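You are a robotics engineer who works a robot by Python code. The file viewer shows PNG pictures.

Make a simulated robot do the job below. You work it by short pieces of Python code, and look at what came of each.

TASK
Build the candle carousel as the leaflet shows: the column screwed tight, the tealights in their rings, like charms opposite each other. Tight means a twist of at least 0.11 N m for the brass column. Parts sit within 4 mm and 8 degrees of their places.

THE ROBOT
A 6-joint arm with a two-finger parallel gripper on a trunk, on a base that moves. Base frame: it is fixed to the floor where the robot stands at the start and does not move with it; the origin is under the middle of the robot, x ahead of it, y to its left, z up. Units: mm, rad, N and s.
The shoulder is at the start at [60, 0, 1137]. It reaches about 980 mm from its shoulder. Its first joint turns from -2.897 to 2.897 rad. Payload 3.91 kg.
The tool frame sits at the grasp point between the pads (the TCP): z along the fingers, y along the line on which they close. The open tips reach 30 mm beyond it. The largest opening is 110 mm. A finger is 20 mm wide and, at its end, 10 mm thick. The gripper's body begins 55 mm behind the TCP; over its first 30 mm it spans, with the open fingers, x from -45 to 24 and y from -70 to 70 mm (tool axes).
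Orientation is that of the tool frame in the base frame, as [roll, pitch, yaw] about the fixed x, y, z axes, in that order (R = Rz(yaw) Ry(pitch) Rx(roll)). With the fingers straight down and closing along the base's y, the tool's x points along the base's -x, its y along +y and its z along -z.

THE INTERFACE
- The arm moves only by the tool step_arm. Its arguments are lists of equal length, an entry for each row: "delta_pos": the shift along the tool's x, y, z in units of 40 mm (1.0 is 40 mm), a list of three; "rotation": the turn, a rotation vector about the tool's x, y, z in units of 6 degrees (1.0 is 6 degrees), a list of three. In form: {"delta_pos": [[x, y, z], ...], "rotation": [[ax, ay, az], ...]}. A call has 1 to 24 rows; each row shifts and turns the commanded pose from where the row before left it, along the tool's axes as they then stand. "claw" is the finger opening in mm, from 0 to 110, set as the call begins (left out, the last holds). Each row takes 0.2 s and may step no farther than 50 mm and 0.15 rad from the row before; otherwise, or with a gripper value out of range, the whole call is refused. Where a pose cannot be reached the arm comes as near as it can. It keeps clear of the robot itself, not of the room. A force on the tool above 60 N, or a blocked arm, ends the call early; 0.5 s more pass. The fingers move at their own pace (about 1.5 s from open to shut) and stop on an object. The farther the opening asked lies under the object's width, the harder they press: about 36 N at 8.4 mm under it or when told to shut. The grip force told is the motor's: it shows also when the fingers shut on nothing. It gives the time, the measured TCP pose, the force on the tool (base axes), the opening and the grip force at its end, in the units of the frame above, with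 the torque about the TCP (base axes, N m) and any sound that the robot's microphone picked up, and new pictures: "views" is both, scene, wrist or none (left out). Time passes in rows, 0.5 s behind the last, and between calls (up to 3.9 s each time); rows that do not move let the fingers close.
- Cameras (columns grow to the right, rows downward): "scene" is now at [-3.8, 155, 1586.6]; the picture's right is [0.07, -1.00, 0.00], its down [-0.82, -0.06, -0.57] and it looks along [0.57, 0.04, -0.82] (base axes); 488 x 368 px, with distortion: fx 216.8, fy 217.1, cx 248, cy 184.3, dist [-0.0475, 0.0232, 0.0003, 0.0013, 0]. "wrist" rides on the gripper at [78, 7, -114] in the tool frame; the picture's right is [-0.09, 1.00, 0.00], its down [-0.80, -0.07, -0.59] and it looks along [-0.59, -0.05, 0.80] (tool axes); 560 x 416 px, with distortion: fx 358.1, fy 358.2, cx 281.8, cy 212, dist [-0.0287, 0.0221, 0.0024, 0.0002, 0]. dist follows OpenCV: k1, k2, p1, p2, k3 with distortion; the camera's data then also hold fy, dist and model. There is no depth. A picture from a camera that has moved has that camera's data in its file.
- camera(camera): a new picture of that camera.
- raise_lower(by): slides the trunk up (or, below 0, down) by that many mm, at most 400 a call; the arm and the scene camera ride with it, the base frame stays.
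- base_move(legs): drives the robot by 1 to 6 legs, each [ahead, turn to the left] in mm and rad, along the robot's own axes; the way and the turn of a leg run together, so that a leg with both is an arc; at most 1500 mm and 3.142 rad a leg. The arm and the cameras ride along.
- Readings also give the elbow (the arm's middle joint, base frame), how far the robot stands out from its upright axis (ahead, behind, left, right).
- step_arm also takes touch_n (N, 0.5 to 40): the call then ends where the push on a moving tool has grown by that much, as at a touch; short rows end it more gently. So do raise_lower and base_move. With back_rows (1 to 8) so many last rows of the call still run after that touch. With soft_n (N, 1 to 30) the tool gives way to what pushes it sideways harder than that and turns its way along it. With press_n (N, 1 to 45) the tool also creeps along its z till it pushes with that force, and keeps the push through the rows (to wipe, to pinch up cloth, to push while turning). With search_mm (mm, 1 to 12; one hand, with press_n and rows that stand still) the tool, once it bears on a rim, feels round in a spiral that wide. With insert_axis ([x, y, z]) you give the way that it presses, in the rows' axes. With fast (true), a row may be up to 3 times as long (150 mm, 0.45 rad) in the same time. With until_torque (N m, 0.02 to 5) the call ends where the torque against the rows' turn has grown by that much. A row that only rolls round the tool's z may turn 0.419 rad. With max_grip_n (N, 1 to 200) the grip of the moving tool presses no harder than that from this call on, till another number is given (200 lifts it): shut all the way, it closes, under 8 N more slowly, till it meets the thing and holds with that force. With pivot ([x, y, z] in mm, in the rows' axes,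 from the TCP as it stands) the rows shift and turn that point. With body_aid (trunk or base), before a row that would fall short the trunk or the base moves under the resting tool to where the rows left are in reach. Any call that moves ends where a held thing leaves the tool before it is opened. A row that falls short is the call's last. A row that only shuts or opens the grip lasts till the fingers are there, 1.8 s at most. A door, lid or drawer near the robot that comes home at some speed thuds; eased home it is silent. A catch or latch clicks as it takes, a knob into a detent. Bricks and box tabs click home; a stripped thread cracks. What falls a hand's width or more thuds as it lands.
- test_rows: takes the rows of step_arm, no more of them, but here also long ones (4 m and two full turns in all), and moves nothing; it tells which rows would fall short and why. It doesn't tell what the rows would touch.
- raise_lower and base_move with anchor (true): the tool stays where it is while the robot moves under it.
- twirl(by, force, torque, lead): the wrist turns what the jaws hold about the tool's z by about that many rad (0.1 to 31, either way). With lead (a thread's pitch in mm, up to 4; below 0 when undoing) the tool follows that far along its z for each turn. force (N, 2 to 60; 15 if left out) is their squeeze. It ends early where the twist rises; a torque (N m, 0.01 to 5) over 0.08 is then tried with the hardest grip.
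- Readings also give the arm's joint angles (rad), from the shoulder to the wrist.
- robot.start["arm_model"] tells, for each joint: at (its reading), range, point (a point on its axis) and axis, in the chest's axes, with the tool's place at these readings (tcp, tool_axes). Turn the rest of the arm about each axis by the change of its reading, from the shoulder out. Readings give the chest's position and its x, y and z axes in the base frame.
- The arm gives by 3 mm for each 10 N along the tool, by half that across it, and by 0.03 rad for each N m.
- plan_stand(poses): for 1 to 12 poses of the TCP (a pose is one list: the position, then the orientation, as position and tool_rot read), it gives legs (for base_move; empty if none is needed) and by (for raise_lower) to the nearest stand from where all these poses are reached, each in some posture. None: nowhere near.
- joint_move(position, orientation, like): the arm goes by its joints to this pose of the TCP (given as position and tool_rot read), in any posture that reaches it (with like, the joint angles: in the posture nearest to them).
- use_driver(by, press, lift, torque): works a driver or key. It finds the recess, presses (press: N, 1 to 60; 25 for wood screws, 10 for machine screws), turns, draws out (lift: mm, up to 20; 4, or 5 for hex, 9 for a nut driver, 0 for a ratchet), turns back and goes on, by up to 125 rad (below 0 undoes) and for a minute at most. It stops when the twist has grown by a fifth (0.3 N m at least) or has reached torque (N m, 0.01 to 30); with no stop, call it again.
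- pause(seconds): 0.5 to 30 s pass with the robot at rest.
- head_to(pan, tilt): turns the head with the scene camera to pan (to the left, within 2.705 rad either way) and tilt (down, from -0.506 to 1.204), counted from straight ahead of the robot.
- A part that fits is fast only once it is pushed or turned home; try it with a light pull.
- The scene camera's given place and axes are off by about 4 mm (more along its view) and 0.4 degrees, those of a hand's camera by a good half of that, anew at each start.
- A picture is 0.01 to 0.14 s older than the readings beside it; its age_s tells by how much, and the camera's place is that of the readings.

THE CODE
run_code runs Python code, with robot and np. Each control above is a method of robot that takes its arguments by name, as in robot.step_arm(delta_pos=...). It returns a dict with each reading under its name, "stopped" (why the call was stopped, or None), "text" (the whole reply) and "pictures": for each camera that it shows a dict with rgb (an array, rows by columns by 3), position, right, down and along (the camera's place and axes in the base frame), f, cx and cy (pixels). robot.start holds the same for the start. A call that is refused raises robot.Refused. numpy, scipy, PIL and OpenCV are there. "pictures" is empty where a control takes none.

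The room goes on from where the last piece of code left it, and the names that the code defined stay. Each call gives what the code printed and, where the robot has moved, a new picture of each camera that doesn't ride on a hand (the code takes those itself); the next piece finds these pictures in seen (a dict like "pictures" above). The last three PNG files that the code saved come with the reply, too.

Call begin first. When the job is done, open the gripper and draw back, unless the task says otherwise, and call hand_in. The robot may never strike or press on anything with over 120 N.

Request:
begin()

```text
The code runs in /workdir/runs/start0.
t: 0.0
position: [440.1, -220.7, 1174.2]
tool_rot: [-3.141, 0.0, 3.141]
force: [1.1, -0.3, 0.2]
torque: [0.0, 0.0, -0.02]
opening: 110.2
finger_force: 0.0
joint angles: [0.525, 0.15, 0.0, 1.929, 0.0, 1.063, -0.525]
elbow: [144.0, -49.0, 1525.0]
trunk travel left (down, up): [-562.0, 48.0]
robot x, y, heading: [0.7, 2.3, -0.002]
stands out: [496.0, 260.0, 263.0, 290.0]
chest position: [0.4, -0.8, 1137.0]
chest axes: [[1.0, 0.0, -0.0001], [0.0, 1.0, 0.0], [0.0001, 0.0, 1.0]]
head pan, tilt: [0.068, 0.962]
at 0 s; pictures: scene
```

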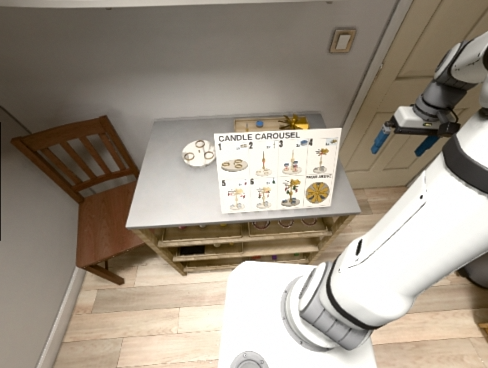

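```python
from PIL import Image
import cv2
s=robot.start
print({k:v for k,v in s.items() if k not in('pictures','text')})
for k,p in s['pictures'].items():
    print(k,{a:b for a,b in p.items() if a!='rgb'})
im=s['pictures']['scene']['rgb']
Image.fromarray(im[90:240,110:380]).resize((1350,750),Image.LANCZOS).save('a.png')
r=robot.camera(camera='wrist')
print(r['text'])
Image.fromarray(r['pictures']['wrist']['rgb']).save('w.png')
```

```text
{'stopped': None, 't': 0.0, 'position': [440.1, -220.7, 1174.2], 'tool_rot': [-3.141, 0.0, 3.141], 'force': [1.1, -0.3, 0.2], 'torque': [0.0, 0.0, -0.02], 'opening': 110.2, 'finger_force': 0.0, 'joint angles': [0.525, 0.15, 0.0, 1.929, 0.0, 1.063, -0.525], 'elbow': [144.0, -49.0, 1525.0], 'trunk travel left (down, up)': [-562.0, 48.0], 'robot x, y, heading': [0.7, 2.3, -0.002], 'stands out': [496.0, 260.0, 263.0, 290.0], 'chest position': [0.4, -0.8, 1137.0], 'chest axes': [[1.0, 0.0, -0.0001], [0.0, 1.0, 0.0], [0.0001, 0.0, 1.0]], 'head pan, tilt': [0.068, 0.962], 'arm_model': {'at': [0.52552, 0.1508, 0.0, 1.92789, -0.00017, 1.06291, -0.52552], 'range': [[-2.86234, 2.86234], [-1.46608, 2.05949], [0.0, 0.0], [0.03491, 2.56563], [-2.86234, 2.86234], [-2.00713, 2.00713], [-3.00197, 3.00197]], 'point': [[59.9, 0.0, -159.8], [59.9, 0.0, 0.2], [75.5, -9.0, 118.8], [144.2, -48.9, 389.9], [249.6, -110.0, 365.4], [439.8, -220.3, 243.0], [439.8, -220.3, 173.0]], 'axis': [[0.0001, 0.0, -1.0], [0.5017, 0.8651, 0.0], [0.0, 0.0, 0.0], [0.5017, 0.8651, 0.0], [0.7559, -0.4383, -0.4863], [0.5016, 0.8651, 0.0], [0.0, -0.0001, -1.0]], 'slides': [False, False, False, False, False, False, False], 'tcp': [439.8, -220.3, 38.0], 'tool_axes': [[-1.0, 0.0, 0.0], [0.0, 1.0, -0.0001], [0.0, -0.0001, -1.0]]}}
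scene {'position': array([  -3.8,  155. , 1586.6]), 'right': array([ 0.068 , -0.9977,  0.    ]), 'down': array([-0.8179, -0.0557, -0.5726]), 'along': array([ 0.5713,  0.0389, -0.8198]), 'f': 216.8, 'cx': 248.0, 'cy': 184.3, 'fy': 217.1, 'dist': array([-0.0475,  0.0232,  0.0003,  0.0013,  0.    ]), 'model': 'radial', 'age_s': 0.133}
wrist {'position': array([ 363.5, -213.8, 1289.3]), 'right': array([ 8.92e-02,  9.96e-01, -8.00e-04]), 'down': array([ 0.8012, -0.0713,  0.5941]), 'along': array([ 0.5917, -0.0536, -0.8044]), 'f': 358.1, 'cx': 281.8, 'cy': 212.0, 'fy': 358.2, 'dist': array([-0.0287,  0.0221,  0.0024,  0.0002,  0.    ]), 'model': 'radial', 'age_s': 0.111}
taken
at 0 s; pictures: a.png, w.png
```

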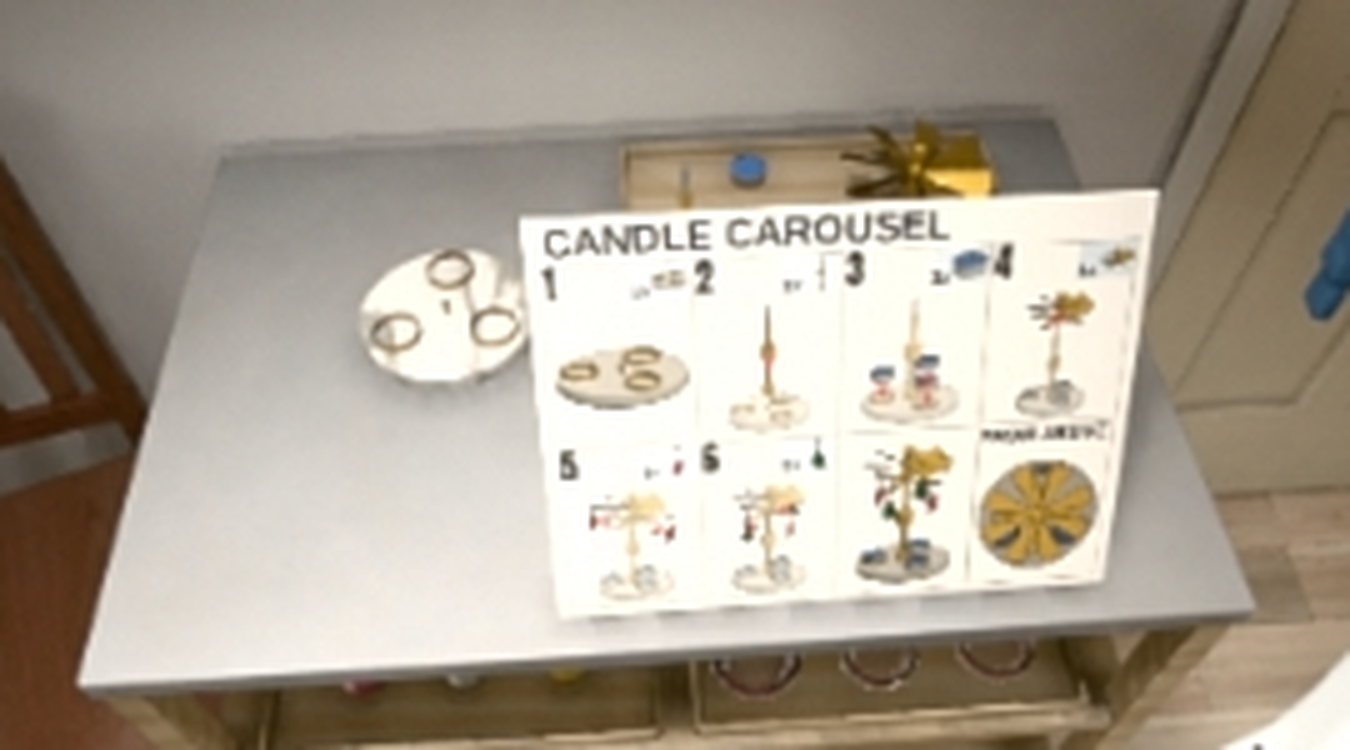

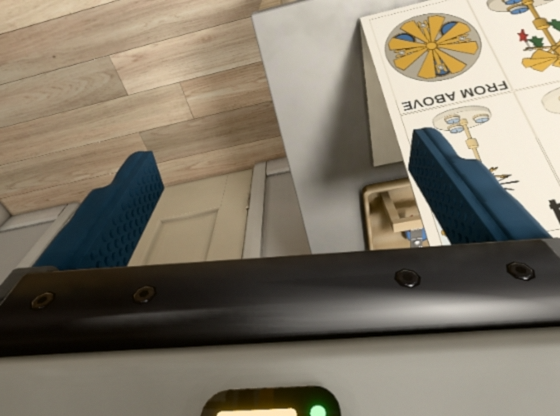

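```python
from scipy.spatial.transform import Rotation as Rot
np.set_printoptions(precision=2,suppress=True,linewidth=150)
def Kmat(p): return np.array([[p['f'],0,p['cx']],[0,p['fy'],p['cy']],[0,0,1.]])
def Rcam(p):
    M=np.stack([p['right'],p['down'],p['along']],1)
    U,_,Vt=np.linalg.svd(M); return U@Vt
def ray(p,u,v):
    x=cv2.undistortPoints(np.array([[[u,v]]],float),Kmat(p),np.array(p['dist'],float))[0,0]
    d=Rcam(p)@np.array([x[0],x[1],1]); return np.array(p['position'],float),d/np.linalg.norm(d)
def onz(p,u,v,z):
    o,d=ray(p,u,v); return o+d*(z-o[2])/d[2]
def proj(p,X):
    X=np.atleast_2d(np.array(X,float)); c=(X-p['position'])@Rcam(p)
    uv,_=cv2.projectPoints(c,np.zeros(3),np.zeros(3),Kmat(p),np.array(p['dist'],float)); return uv[:,0,:].squeeze()
def tri(obs):
    A=np.zeros((3,3));b=np.zeros(3);rs=[]
    for p,u,v in obs:
        o,d=ray(p,u,v);M=np.eye(3)-np.outer(d,d);A+=M;b+=M@o;rs.append((o,M))
    X=np.linalg.solve(A,b); return X,np.array([np.linalg.norm(M@(X-o)) for o,M in rs])
S0=s['pictures']['scene']; W0=r['pictures']['wrist']
# table front right corner in both
print(tri([(S0,361,212),(W0,252,14)]))
print('leaflet br',tri([(S0,331,206),(W0,359,18)]))
for z in (750,800,850):
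    print(z,[onz(S0,*uv,z) for uv in [(126,227),(361,212),(154,121),(321,114),(199,152),(259,124),(222,213),(331,206)]])
```

```text
(array([ 415.24, -253.73,  843.41]), array([2.43, 2.43]))
leaflet br (array([ 428.34, -137.02,  853.68]), array([1.88, 1.88]))
750 [array([326.72, 691.12, 750.  ]), array([ 465.88, -306.93,  750.  ]), array([1003.08,  790.12,  750.  ]), array([1135.43, -217.17,  750.  ]), array([768.78, 466.91, 750.  ]), array([1013.55,  159.75,  750.  ]), array([421.04, 296.45, 750.  ]), array([ 487.52, -179.39,  750.  ])]
800 [array([306.96, 659.08, 800.  ]), array([ 437.81, -279.33,  800.  ]), array([942.9 , 752.16, 800.  ]), array([1067.35, -194.93,  800.  ]), array([722.61, 448.27, 800.  ]), array([952.75, 159.47, 800.  ]), array([395.65, 288.  , 800.  ]), array([ 458.16, -159.41,  800.  ])]
850 [array([287.21, 627.04, 850.  ]), array([ 409.74, -251.72,  850.  ]), array([882.73, 714.2 , 850.  ]), array([ 999.26, -172.68,  850.  ]), array([676.43, 429.62, 850.  ]), array([891.95, 159.19, 850.  ]), array([370.26, 279.55, 850.  ]), array([ 428.8 , -139.42,  850.  ])]
at 0 s; pictures: none, as the robot has not moved
```

```python
for z in (1000,1050,1100,1150):
    a,b=onz(S0,214,133,z),onz(S0,341.5,128,z);print(z,a,b,np.linalg.norm(a-b))
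last=dict(s)
def upd(r):
    global last
    if 'position' in r: last=r
    return r
def pose():
    return np.array(last['position'],float),Rot.from_euler('xyz',last['tool_rot']).as_matrix()
def Rdown(yaw_deg=0,tilt_deg=0):
    # yaw: turn about base z from the home attitude; tilt>0: fingers lean forward (towards -tool x side)
    R0=np.array([[-1,0,0],[0,1,0],[0,0,-1.]])
    return Rot.from_euler('z',yaw_deg,degrees=True).as_matrix()@Rot.from_euler('y',-tilt_deg,degrees=True).as_matrix()@R0
def mkrows(p0,R0,p1,R1,step=40,astep=0.12,n=None):
    rv=Rot.from_matrix(R0.T@R1).as_rotvec()
    if n is None: n=max(1,int(np.ceil(max(np.linalg.norm(p1-p0)/step,np.linalg.norm(rv)/astep))))
    dp=[];ro=[]
    for i in range(n):
        Ri=R0@Rot.from_rotvec(rv*i/n).as_matrix()
        dp.append((Ri.T@(p1-p0)/n/40).tolist()); ro.append((rv/n/np.radians(6)).tolist())
    return dp,ro
def brief(r):
    print('t',r.get('t'),'pos',r.get('position'),'rot',r.get('tool_rot'),'F',r.get('force'),'T',r.get('torque'),'open',r.get('opening'),'ff',r.get('finger_force'),'stopped',r.get('stopped'), {k:v for k,v in r.items() if 'sound' in k or 'mean' in k})
def goto(p1,R1=None,step=40,astep=0.12,quiet=False,**kw):
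    p0,R0=pose(); p1=np.array(p1,float)
    if R1 is None:R1=R0
    dp,ro=mkrows(p0,R0,p1,R1,step,astep)
    for i in range(0,len(dp),24):
        r=upd(robot.step_arm(delta_pos=dp[i:i+24],rotation=ro[i:i+24],**kw))
        if r['stopped']: break
    if not quiet or r['stopped']: brief(r)
    return r
def test(p1,R1=None):
    p0,R0=pose()
    if R1 is None:R1=R0
    dp,ro=mkrows(p0,R0,np.array(p1,float),R1,n=12)
    return robot.test_rows(delta_pos=dp,rotation=ro)['text']
P={}
def snap(name,cam='wrist',scale=2,rot=False,save=True):
    p=robot.camera(camera=cam)['pictures'][cam]; p['tcp']=pose(); P[name]=p
    im=Image.fromarray(p['rgb'])
    if rot: im=im.rotate(180)
    if save: im.resize((im.width*scale,im.height*scale),Image.LANCZOS).save(name+'.png')
    return p
def crop(p,u0,v0,u1,v1,scale,name,grid=True,marks=None):
    if isinstance(p,str):p=P[p]
    im=cv2.resize(np.ascontiguousarray(p['rgb'][v0:v1,u0:u1]),None,fx=scale,fy=scale,interpolation=cv2.INTER_CUBIC)
    if grid:
        st=10 if scale>=5 else 20
        for u in range((u0//st+1)*st,u1,st):
            x=int((u-u0+.5)*scale);cv2.line(im,(x,0),(x,8),(255,0,255),1);cv2.putText(im,str(u),(x-12,20),0,0.4,(255,0,255),1)
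        for v in range((v0//st+1)*st,v1,st):
            y=int((v-v0+.5)*scale);cv2.line(im,(0,y),(8,y),(255,0,255),1);cv2.putText(im,str(v),(10,y+4),0,0.4,(255,0,255),1)
    if marks is not None:
        for u,v in np.atleast_2d(marks):
            cv2.circle(im,(int((u-u0+.5)*scale),int((v-v0+.5)*scale)),2,(0,255,0),-1)
    Image.fromarray(im).save(name+'.png')
print(test([400,70,1250],Rdown(8,20)))
```

```text
1000 [ 643.52  334.59 1000.  ] [ 710.07 -178.36 1000.  ] 517.2502025096961
1050 [ 588.34  319.28 1050.  ] [ 649.22 -149.95 1050.  ] 473.1613683373729
1100 [ 533.17  303.97 1100.  ] [ 588.37 -121.53 1100.  ] 429.07253416504966
1150 [ 477.99  288.67 1150.  ] [ 527.53  -93.12 1150.  ] 384.9836999927264
every row is in reach
at 0 s; pictures: scene
```

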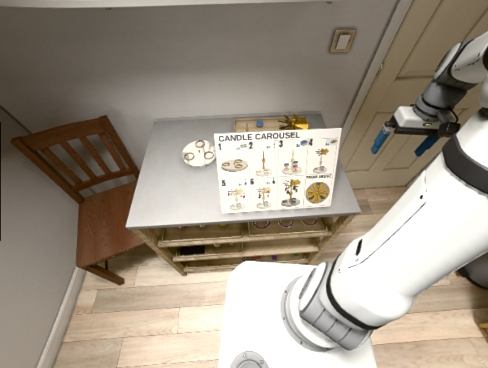

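```python
goto([400,-220,1230],Rdown(0,0))
goto([380,130,1200],Rdown(8,22))
snap('l1',rot=True)
goto([400,-10,1200],Rdown(8,22))
snap('l2',rot=True)
```

```text
t 0.9 pos [400.4, -219.0, 1230.7] rot [-3.141, 0.001, 3.141] F [0.1, -0.2, -0.3] T [-0.01, -0.03, 0.02] open 110.2 ff 0.0 stopped None {}
t 3.2 pos [377.9, 128.7, 1200.7] rot [3.141, 0.38, -3.002] F [0.4, -0.3, -0.2] T [0.02, 0.0, 0.0] open 110.2 ff 0.1 stopped None {}
t 4.5 pos [400.2, -10.8, 1198.7] rot [3.139, 0.388, -2.997] F [0.0, -0.3, 0.1] T [-0.01, 0.04, -0.05] open 110.2 ff 0.0 stopped None {}
at 4 s; pictures: scene, l1.png, l2.png
```

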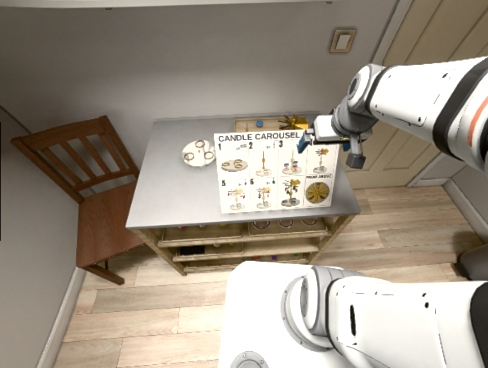

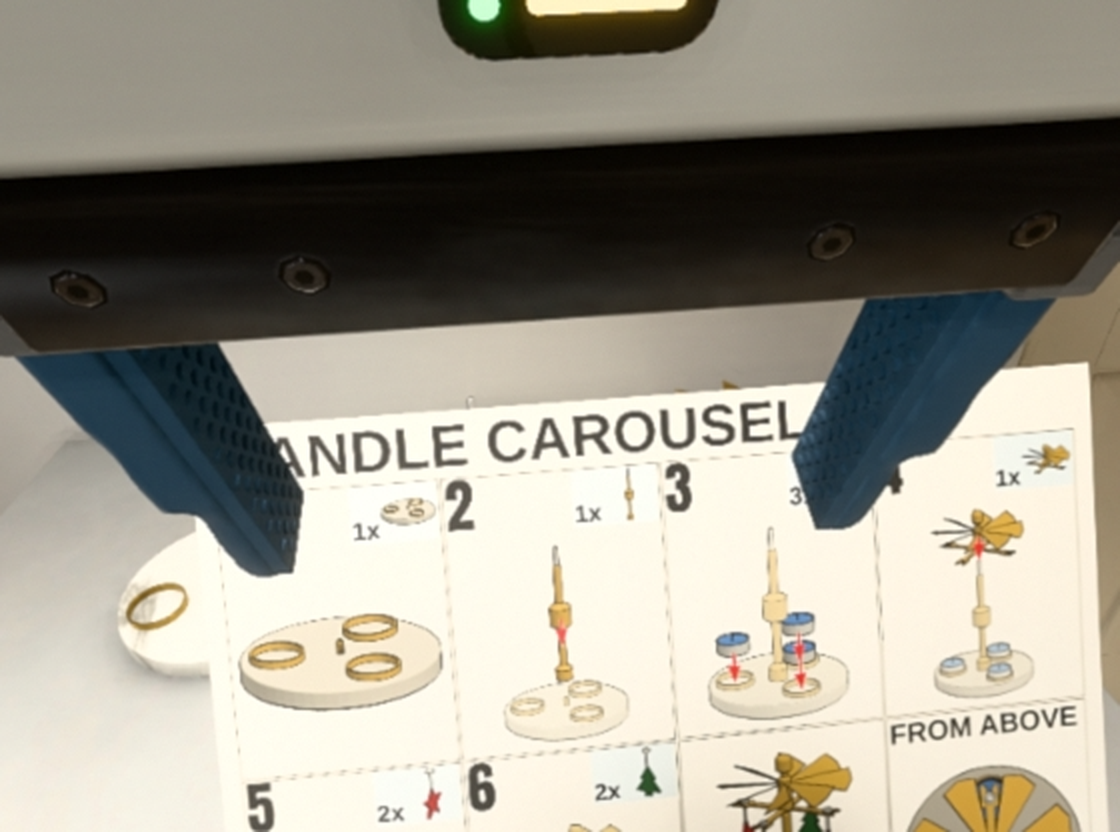

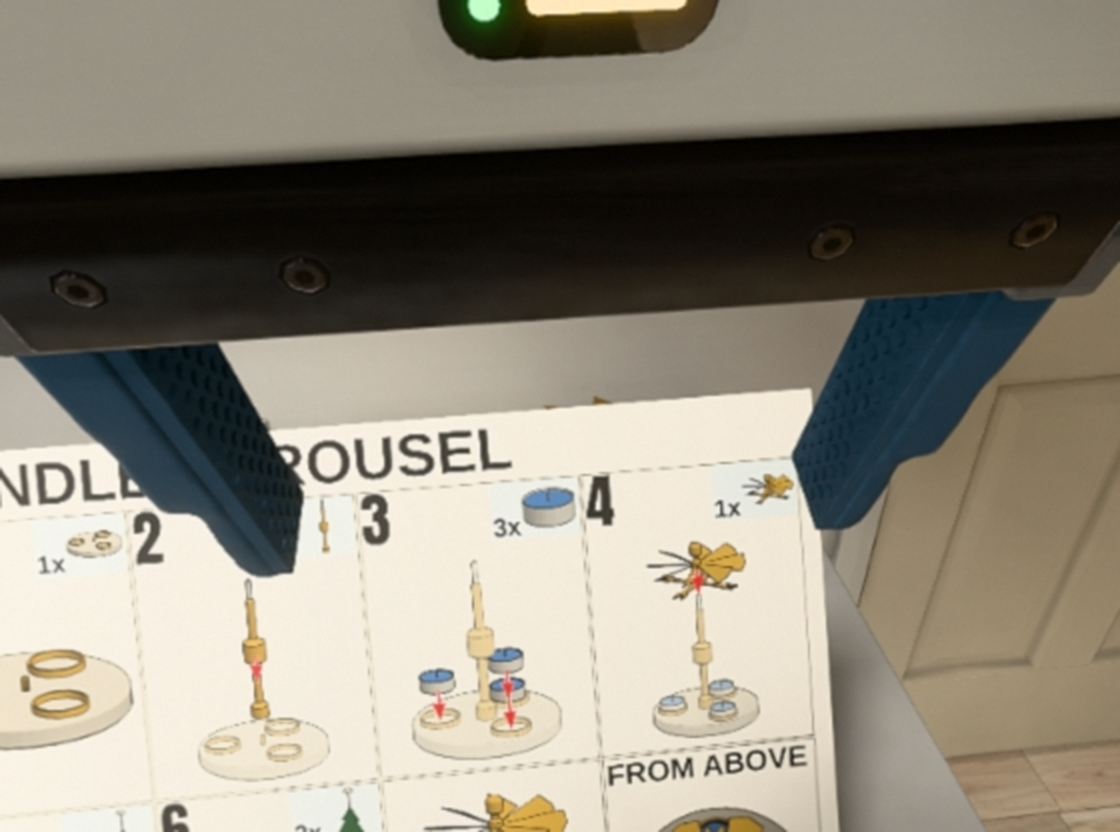

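```python
goto([380,20,1090],Rdown(8,12))
snap('l3',rot=True)
goto([365,150,1090],Rdown(8,12))
snap('l4',rot=True)
```

```text
t 5.6 pos [381.0, 21.2, 1089.8] rot [-3.14, 0.21, -3.007] F [0.5, -0.2, 0.8] T [0.02, -0.05, 0.03] open 110.2 ff 0.0 stopped None {}
t 6.8 pos [364.7, 150.1, 1091.4] rot [-3.14, 0.209, -3.004] F [0.6, -0.5, 0.2] T [0.01, 0.0, -0.01] open 110.2 ff 0.2 stopped None {}
at 7 s; pictures: scene, l3.png, l4.png
```

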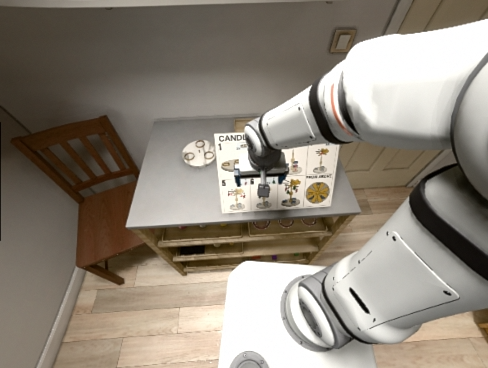

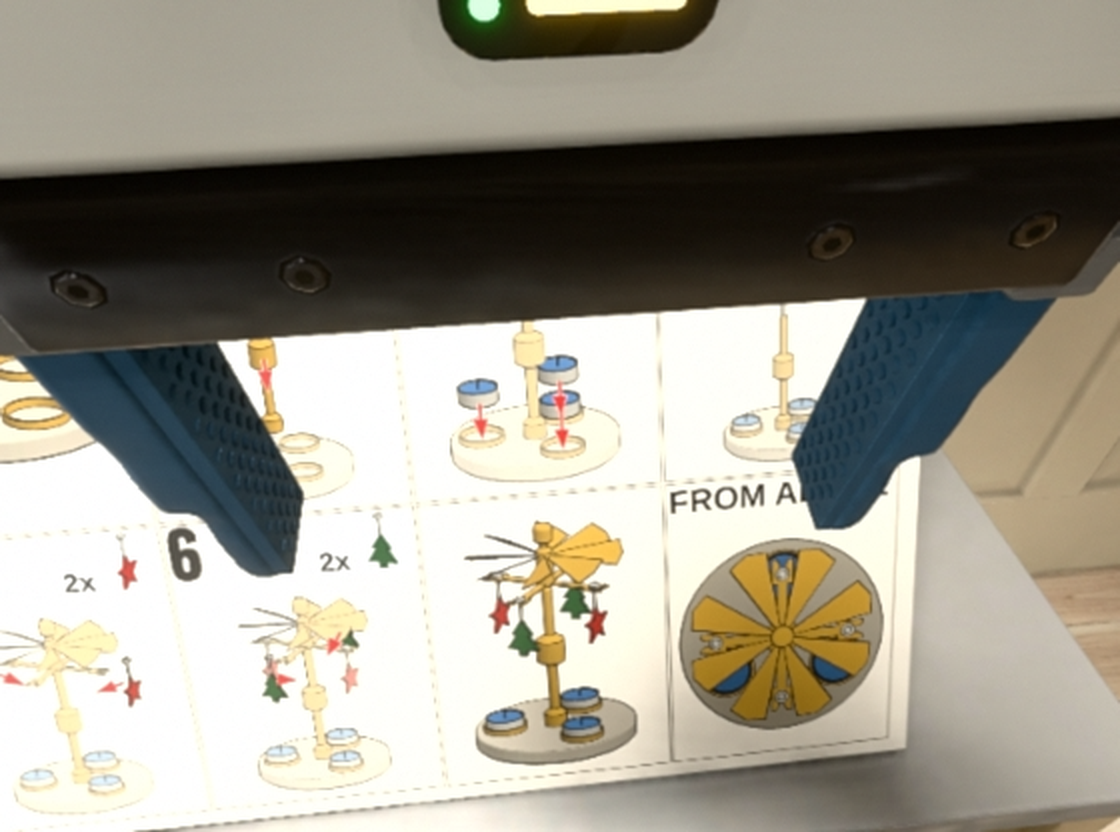

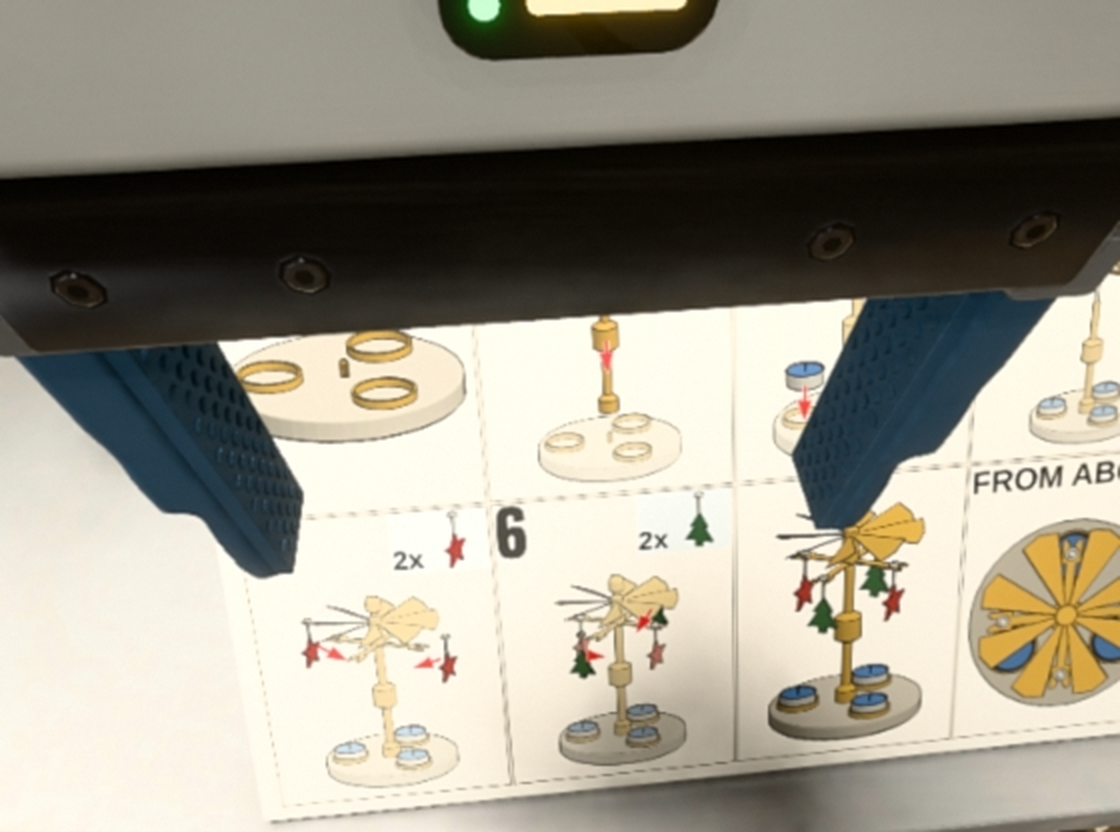

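```python
goto([385,-20,1010],Rdown(8,20))
p=snap('l5',rot=True,scale=3)
goto([365,170,1010],Rdown(8,20))
p=snap('l6',rot=True,scale=3)
```

```text
t 7.8 pos [375.8, 74.9, 1055.4] rot [-3.142, 0.262, -3.001] F [-0.3, -0.1, -0.9] T [-0.01, -0.02, 0.01] open 110.2 ff 0.1 stopped None {}
t 8.5 pos [375.5, 86.0, 1051.3] rot [-3.14, 0.269, -2.998] F [0.2, -0.3, 0.1] T [-0.01, 0.01, 0.02] open 110.2 ff 0.0 stopped None {}
at 8 s; pictures: scene, l5.png, l6.png
```

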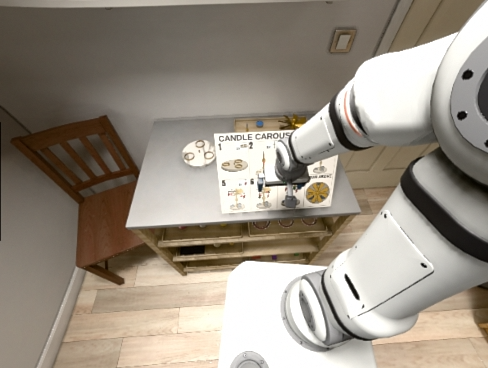

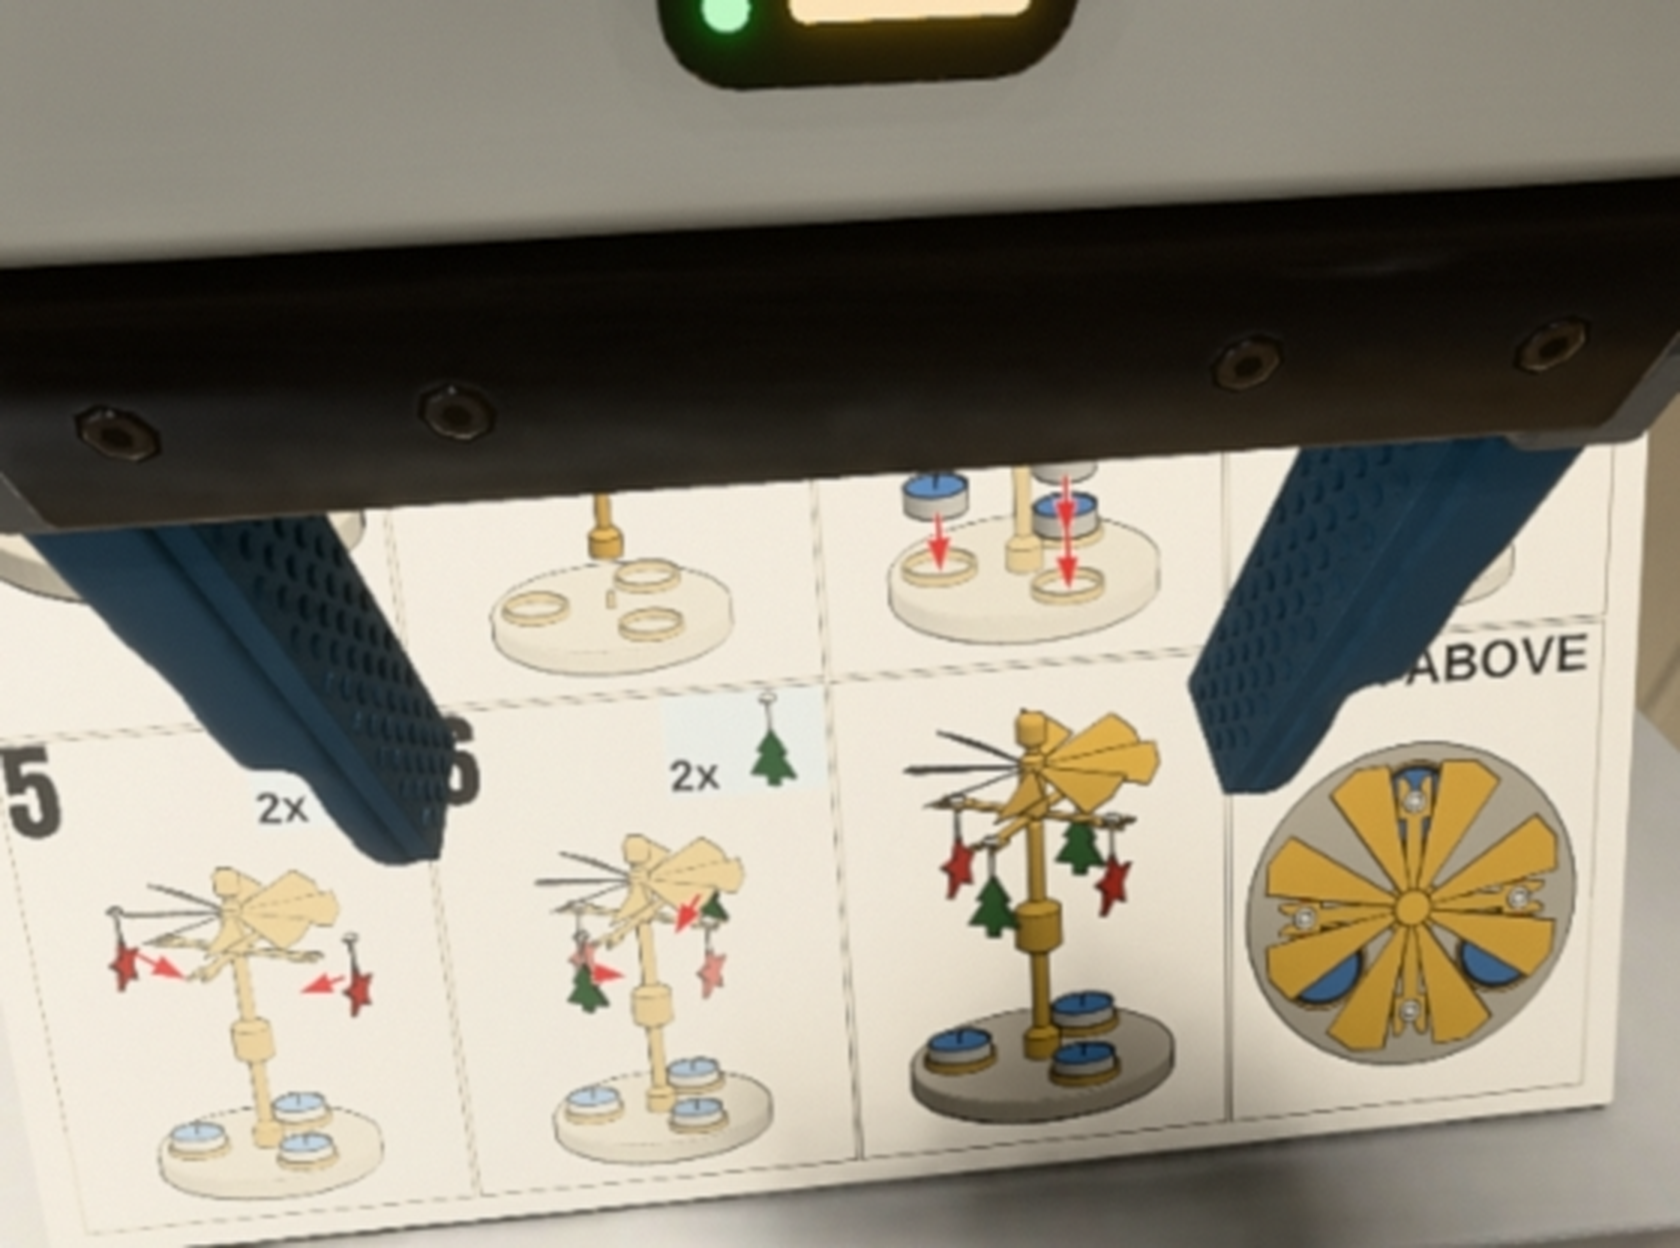

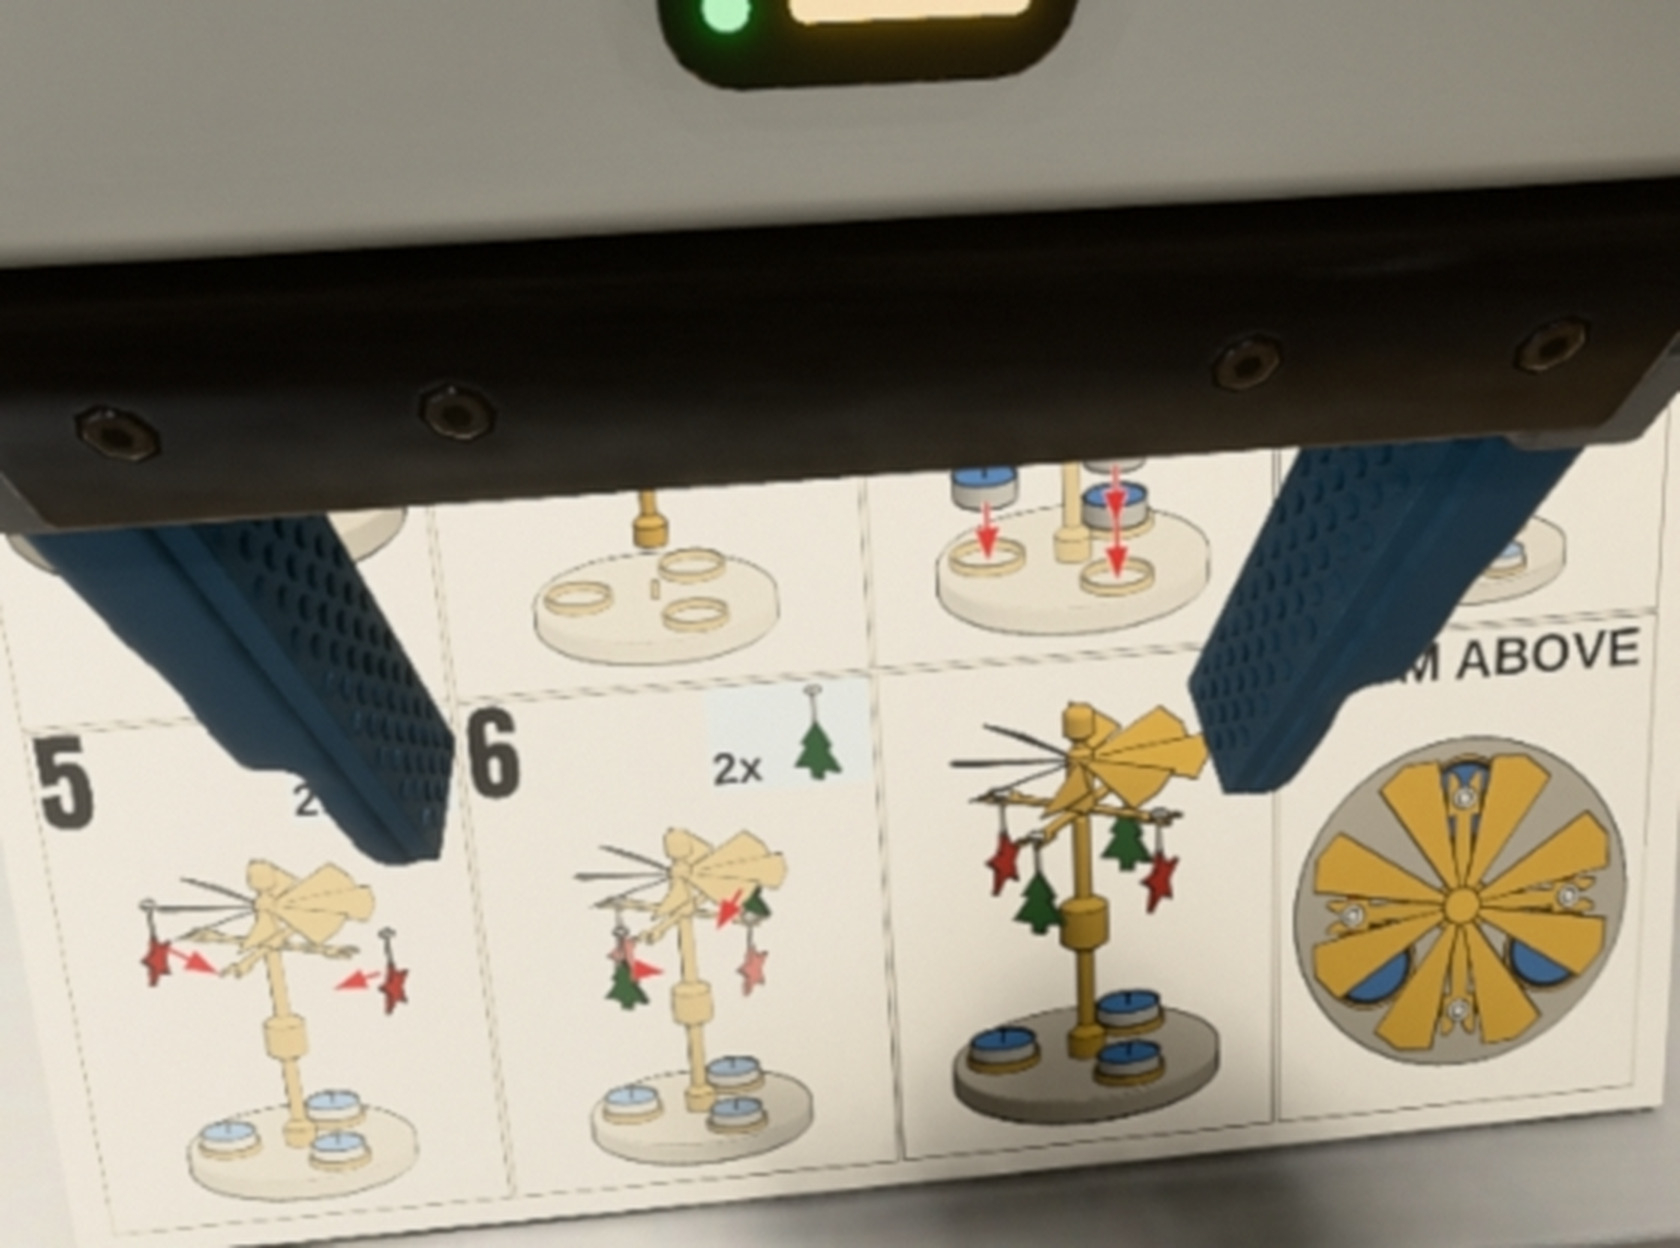

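```python
print(last['text'])
goto([400,-100,1200],Rdown(0,0))
goto([400,-230,1200],Rdown(0,0))
r=upd(robot.head_to(pan=0.1,tilt=0.35)); P['h1']=r['pictures']['scene']
Image.fromarray(P['h1']['rgb']).resize((976,736),Image.LANCZOS).save('h1.png')
r=upd(robot.head_to(pan=0.9,tilt=0.7)); P['h2']=r['pictures']['scene']
Image.fromarray(P['h2']['rgb']).resize((976,736),Image.LANCZOS).save('h2.png')
r=upd(robot.head_to(pan=0.1,tilt=0.7)); P['h3']=r['pictures']['scene']
print(last['text'])
```

```text
t: 8.5
position: [375.5, 86.0, 1051.3]
tool_rot: [-3.14, 0.269, -2.998]
force: [0.2, -0.3, 0.1]
torque: [-0.01, 0.01, 0.02]
opening: 110.2
finger_force: 0.0
joint angles: [-0.293, 0.002, 0.0, 2.559, -0.134, 0.319, 0.272]
elbow: [96.5, 12.5, 1536.8]
out of reach, approached as far as the arm can: row 1 (row 1: joint 3 at its end (1 is at the shoulder); short by 23.0 mm and 0.017 rad)
joints allow a turn about the tool's z of: [2.793, -3.316]
trunk travel left (down, up): [-562.0, 48.0]
robot x, y, heading: [0.7, 2.3, -0.002]
stands out: [405.0, 260.0, 263.0, 263.0]
chest position: [0.3, 0.3, 1136.3]
chest axes: [[1.0, 0.0, 0.0002], [0.0, 1.0, 0.0003], [-0.0002, -0.0003, 1.0]]
head pan, tilt: [0.068, 0.962]
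t 10.1 pos [399.3, -101.0, 1200.0] rot [3.138, 0.005, 3.141] F [-0.5, 0.9, 0.1] T [-0.05, 0.05, 0.02] open 110.2 ff 0.1 stopped None {}
t 11.4 pos [399.3, -230.8, 1199.8] rot [-3.141, -0.007, 3.141] F [0.6, 0.2, -0.1] T [0.0, -0.01, -0.01] open 110.2 ff 0.0 stopped None {}
t: 15.8
position: [398.4, -229.9, 1199.0]
tool_rot: [-3.138, -0.002, 3.14]
force: [0.3, 0.4, 0.0]
torque: [0.03, 0.02, 0.02]
opening: 110.2
finger_force: 0.0
joint angles: [0.592, 0.059, 0.0, 1.97, -0.005, 1.114, -0.588]
elbow: [109.7, -35.1, 1536.5]
trunk travel left (down, up): [-562.0, 48.0]
robot x, y, heading: [0.7, 2.3, -0.002]
stands out: [456.0, 260.0, 263.0, 299.0]
chest position: [0.8, 0.4, 1136.1]
chest axes: [[1.0, 0.0, -0.0001], [0.0, 1.0, 0.0], [0.0001, 0.0, 1.0]]
head pan, tilt: [0.101, 0.698]
at 16 s; pictures: scene, h1.png, h2.png
```

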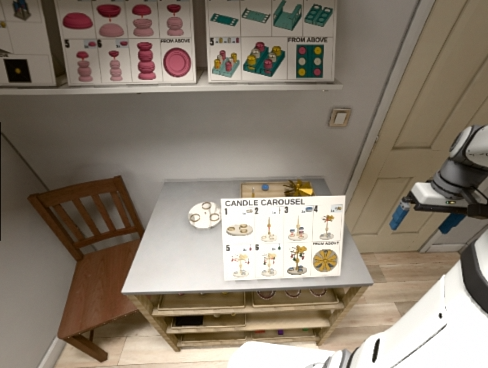

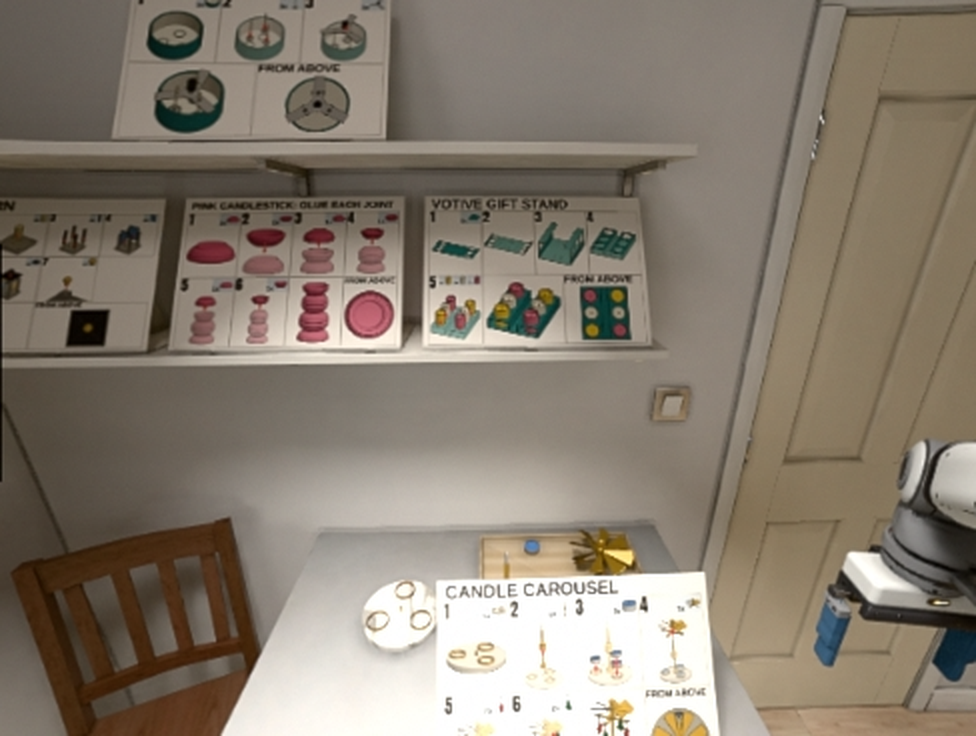

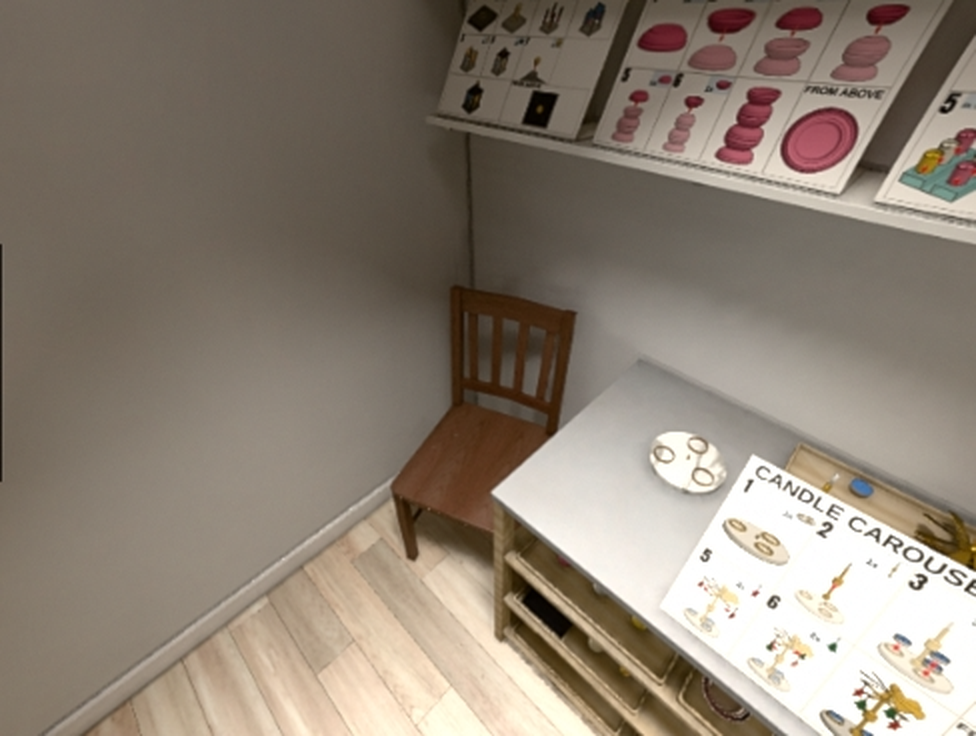

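```python
def goto(p1,R1=None,step=40,astep=0.12,quiet=False,**kw):
    p0,R0=pose(); p1=np.array(p1,float)
    if R1 is None:R1=R0
    dp,ro=mkrows(p0,R0,p1,R1,step,astep)
    for i in range(0,len(dp),24):
        r=upd(robot.step_arm(delta_pos=dp[i:i+24],rotation=ro[i:i+24],**kw))
        ex=extra(r)
        if r['stopped'] or 'out of reach' in r['text']: break
    if not quiet or r['stopped'] or ex: brief(r)
    return r
std=('t:','position','tool_rot','force:','torque:','opening','finger_force','joint angles','elbow','trunk travel','robot x','stands out','chest','head pan','joints allow')
def extra(r): return [l for l in r['text'].split('\n') if l and not l.startswith(std)]
def brief(r):
    print('t',r.get('t'),'pos',r.get('position'),'rot',r.get('tool_rot'),'F',r.get('force'),'T',r.get('torque'),'open',r.get('opening'),'ff',r.get('finger_force'),'| stopped',r.get('stopped'),extra(r))
print(test([520,-230,1250],Rdown(0,70)))
goto([520,-230,1250],Rdown(0,70))
p=snap('sh1')
```

```text
every row is in reach
t 18.5 pos [522.1, -229.1, 1250.1] rot [3.132, 1.216, 3.134] F [-0.6, -0.1, 0.2] T [0.04, -0.01, 0.0] open 110.2 ff 0.0 | stopped None []
at 18 s; pictures: scene, sh1.png
```

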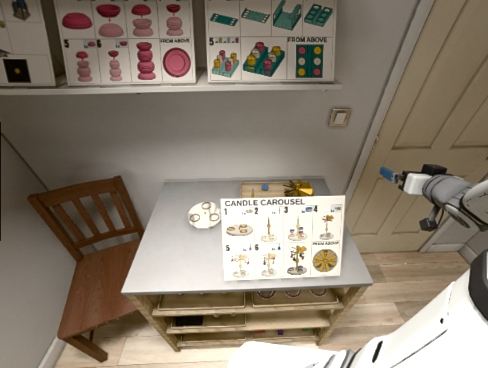

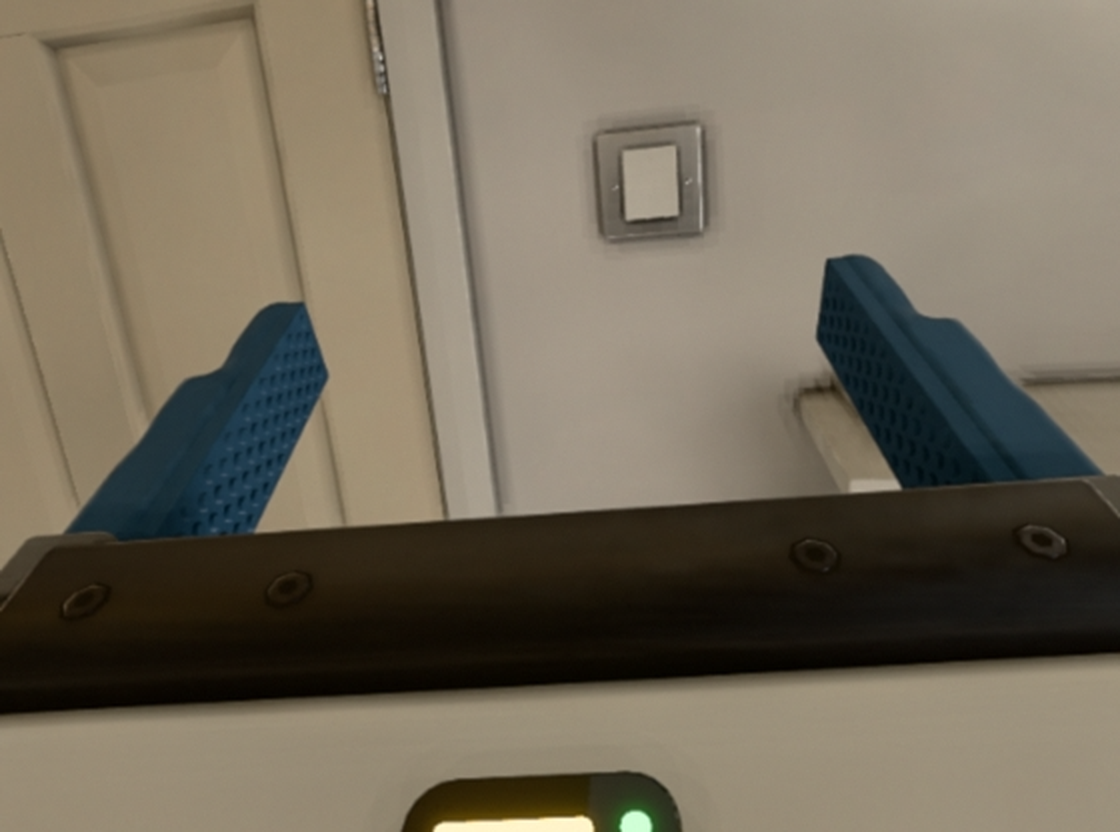

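```python
print('shelf corner',tri([(P['sh1'],425,240),(P['h1'],333.5,179.5)]))
print('switch',tri([(P['sh1'],325,91),(P['h1'],335.5,202)]))
Xs=tri([(P['sh1'],425,240),(P['h1'],333.5,179.5)])[0]
for uv in [(250,180.5),(150,182),(50,183.5)]: print(onz(P['h1'],*uv,Xs[2]))
print(onz(P['h2'],213,62,Xs[2]))
# leaflet corners
print('TR',tri([(P['l1'],559-544,415-181),(P['l2'],559-405,415-194),(S0,341.5,128)]))
am=robot.start['arm_model']
```

```text
shelf corner (array([ 795.71,  -76.9 , 1384.23]), array([0.85, 0.85]))
switch (array([1016.43, -168.42, 1196.12]), array([1.68, 1.68]))
[ 754.92  226.84 1384.23]
[ 703.09  581.69 1384.23]
[ 652.03  935.39 1384.23]
[ 601.86 1292.29 1384.23]
TR (array([ 579.76, -115.23, 1105.87]), array([1.58, 2.44, 2.58]))
at 18 s; pictures: none, as the robot has not moved
```

```python
TH=np.radians(8.1); eu=np.array([np.cos(TH),np.sin(TH),0]); ev=np.array([-np.sin(TH),np.cos(TH),0]); ez=np.array([0,0,1.])
def T(u,v,z): return u*eu+v*ev+z*ez
def toT(X): X=np.array(X,float); return np.stack([X@eu,X@ev,X@ez],-1)
goto([480,-230,1220],Rdown(8.1,0))
goto(T(640,-100,1200),Rdown(8.1,-8))
p=snap('t1',rot=True)
goto(T(640,80,1200),Rdown(8.1,-8))
p=snap('t2',rot=True)
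print(last['elbow'])
```

```text
t 21.1 pos [478.9, -231.4, 1220.8] rot [-3.133, 0.007, -3.0] F [-0.3, -1.2, 0.5] T [0.01, 0.03, 0.0] open 110.2 ff 0.0 | stopped None []
t 23.1 pos [646.3, -8.1, 1199.5] rot [3.136, -0.142, -3.0] F [-0.4, -0.5, 0.6] T [0.02, -0.04, 0.04] open 110.2 ff 0.0 | stopped None []
t 24.5 pos [624.7, 169.1, 1200.9] rot [-3.14, -0.14, -3.0] F [0.2, 0.3, 0.4] T [0.02, 0.02, 0.0] open 110.2 ff 0.0 | stopped None []
[297.9, 67.7, 1455.4]
at 24 s; pictures: scene, t1.png, t2.png
```

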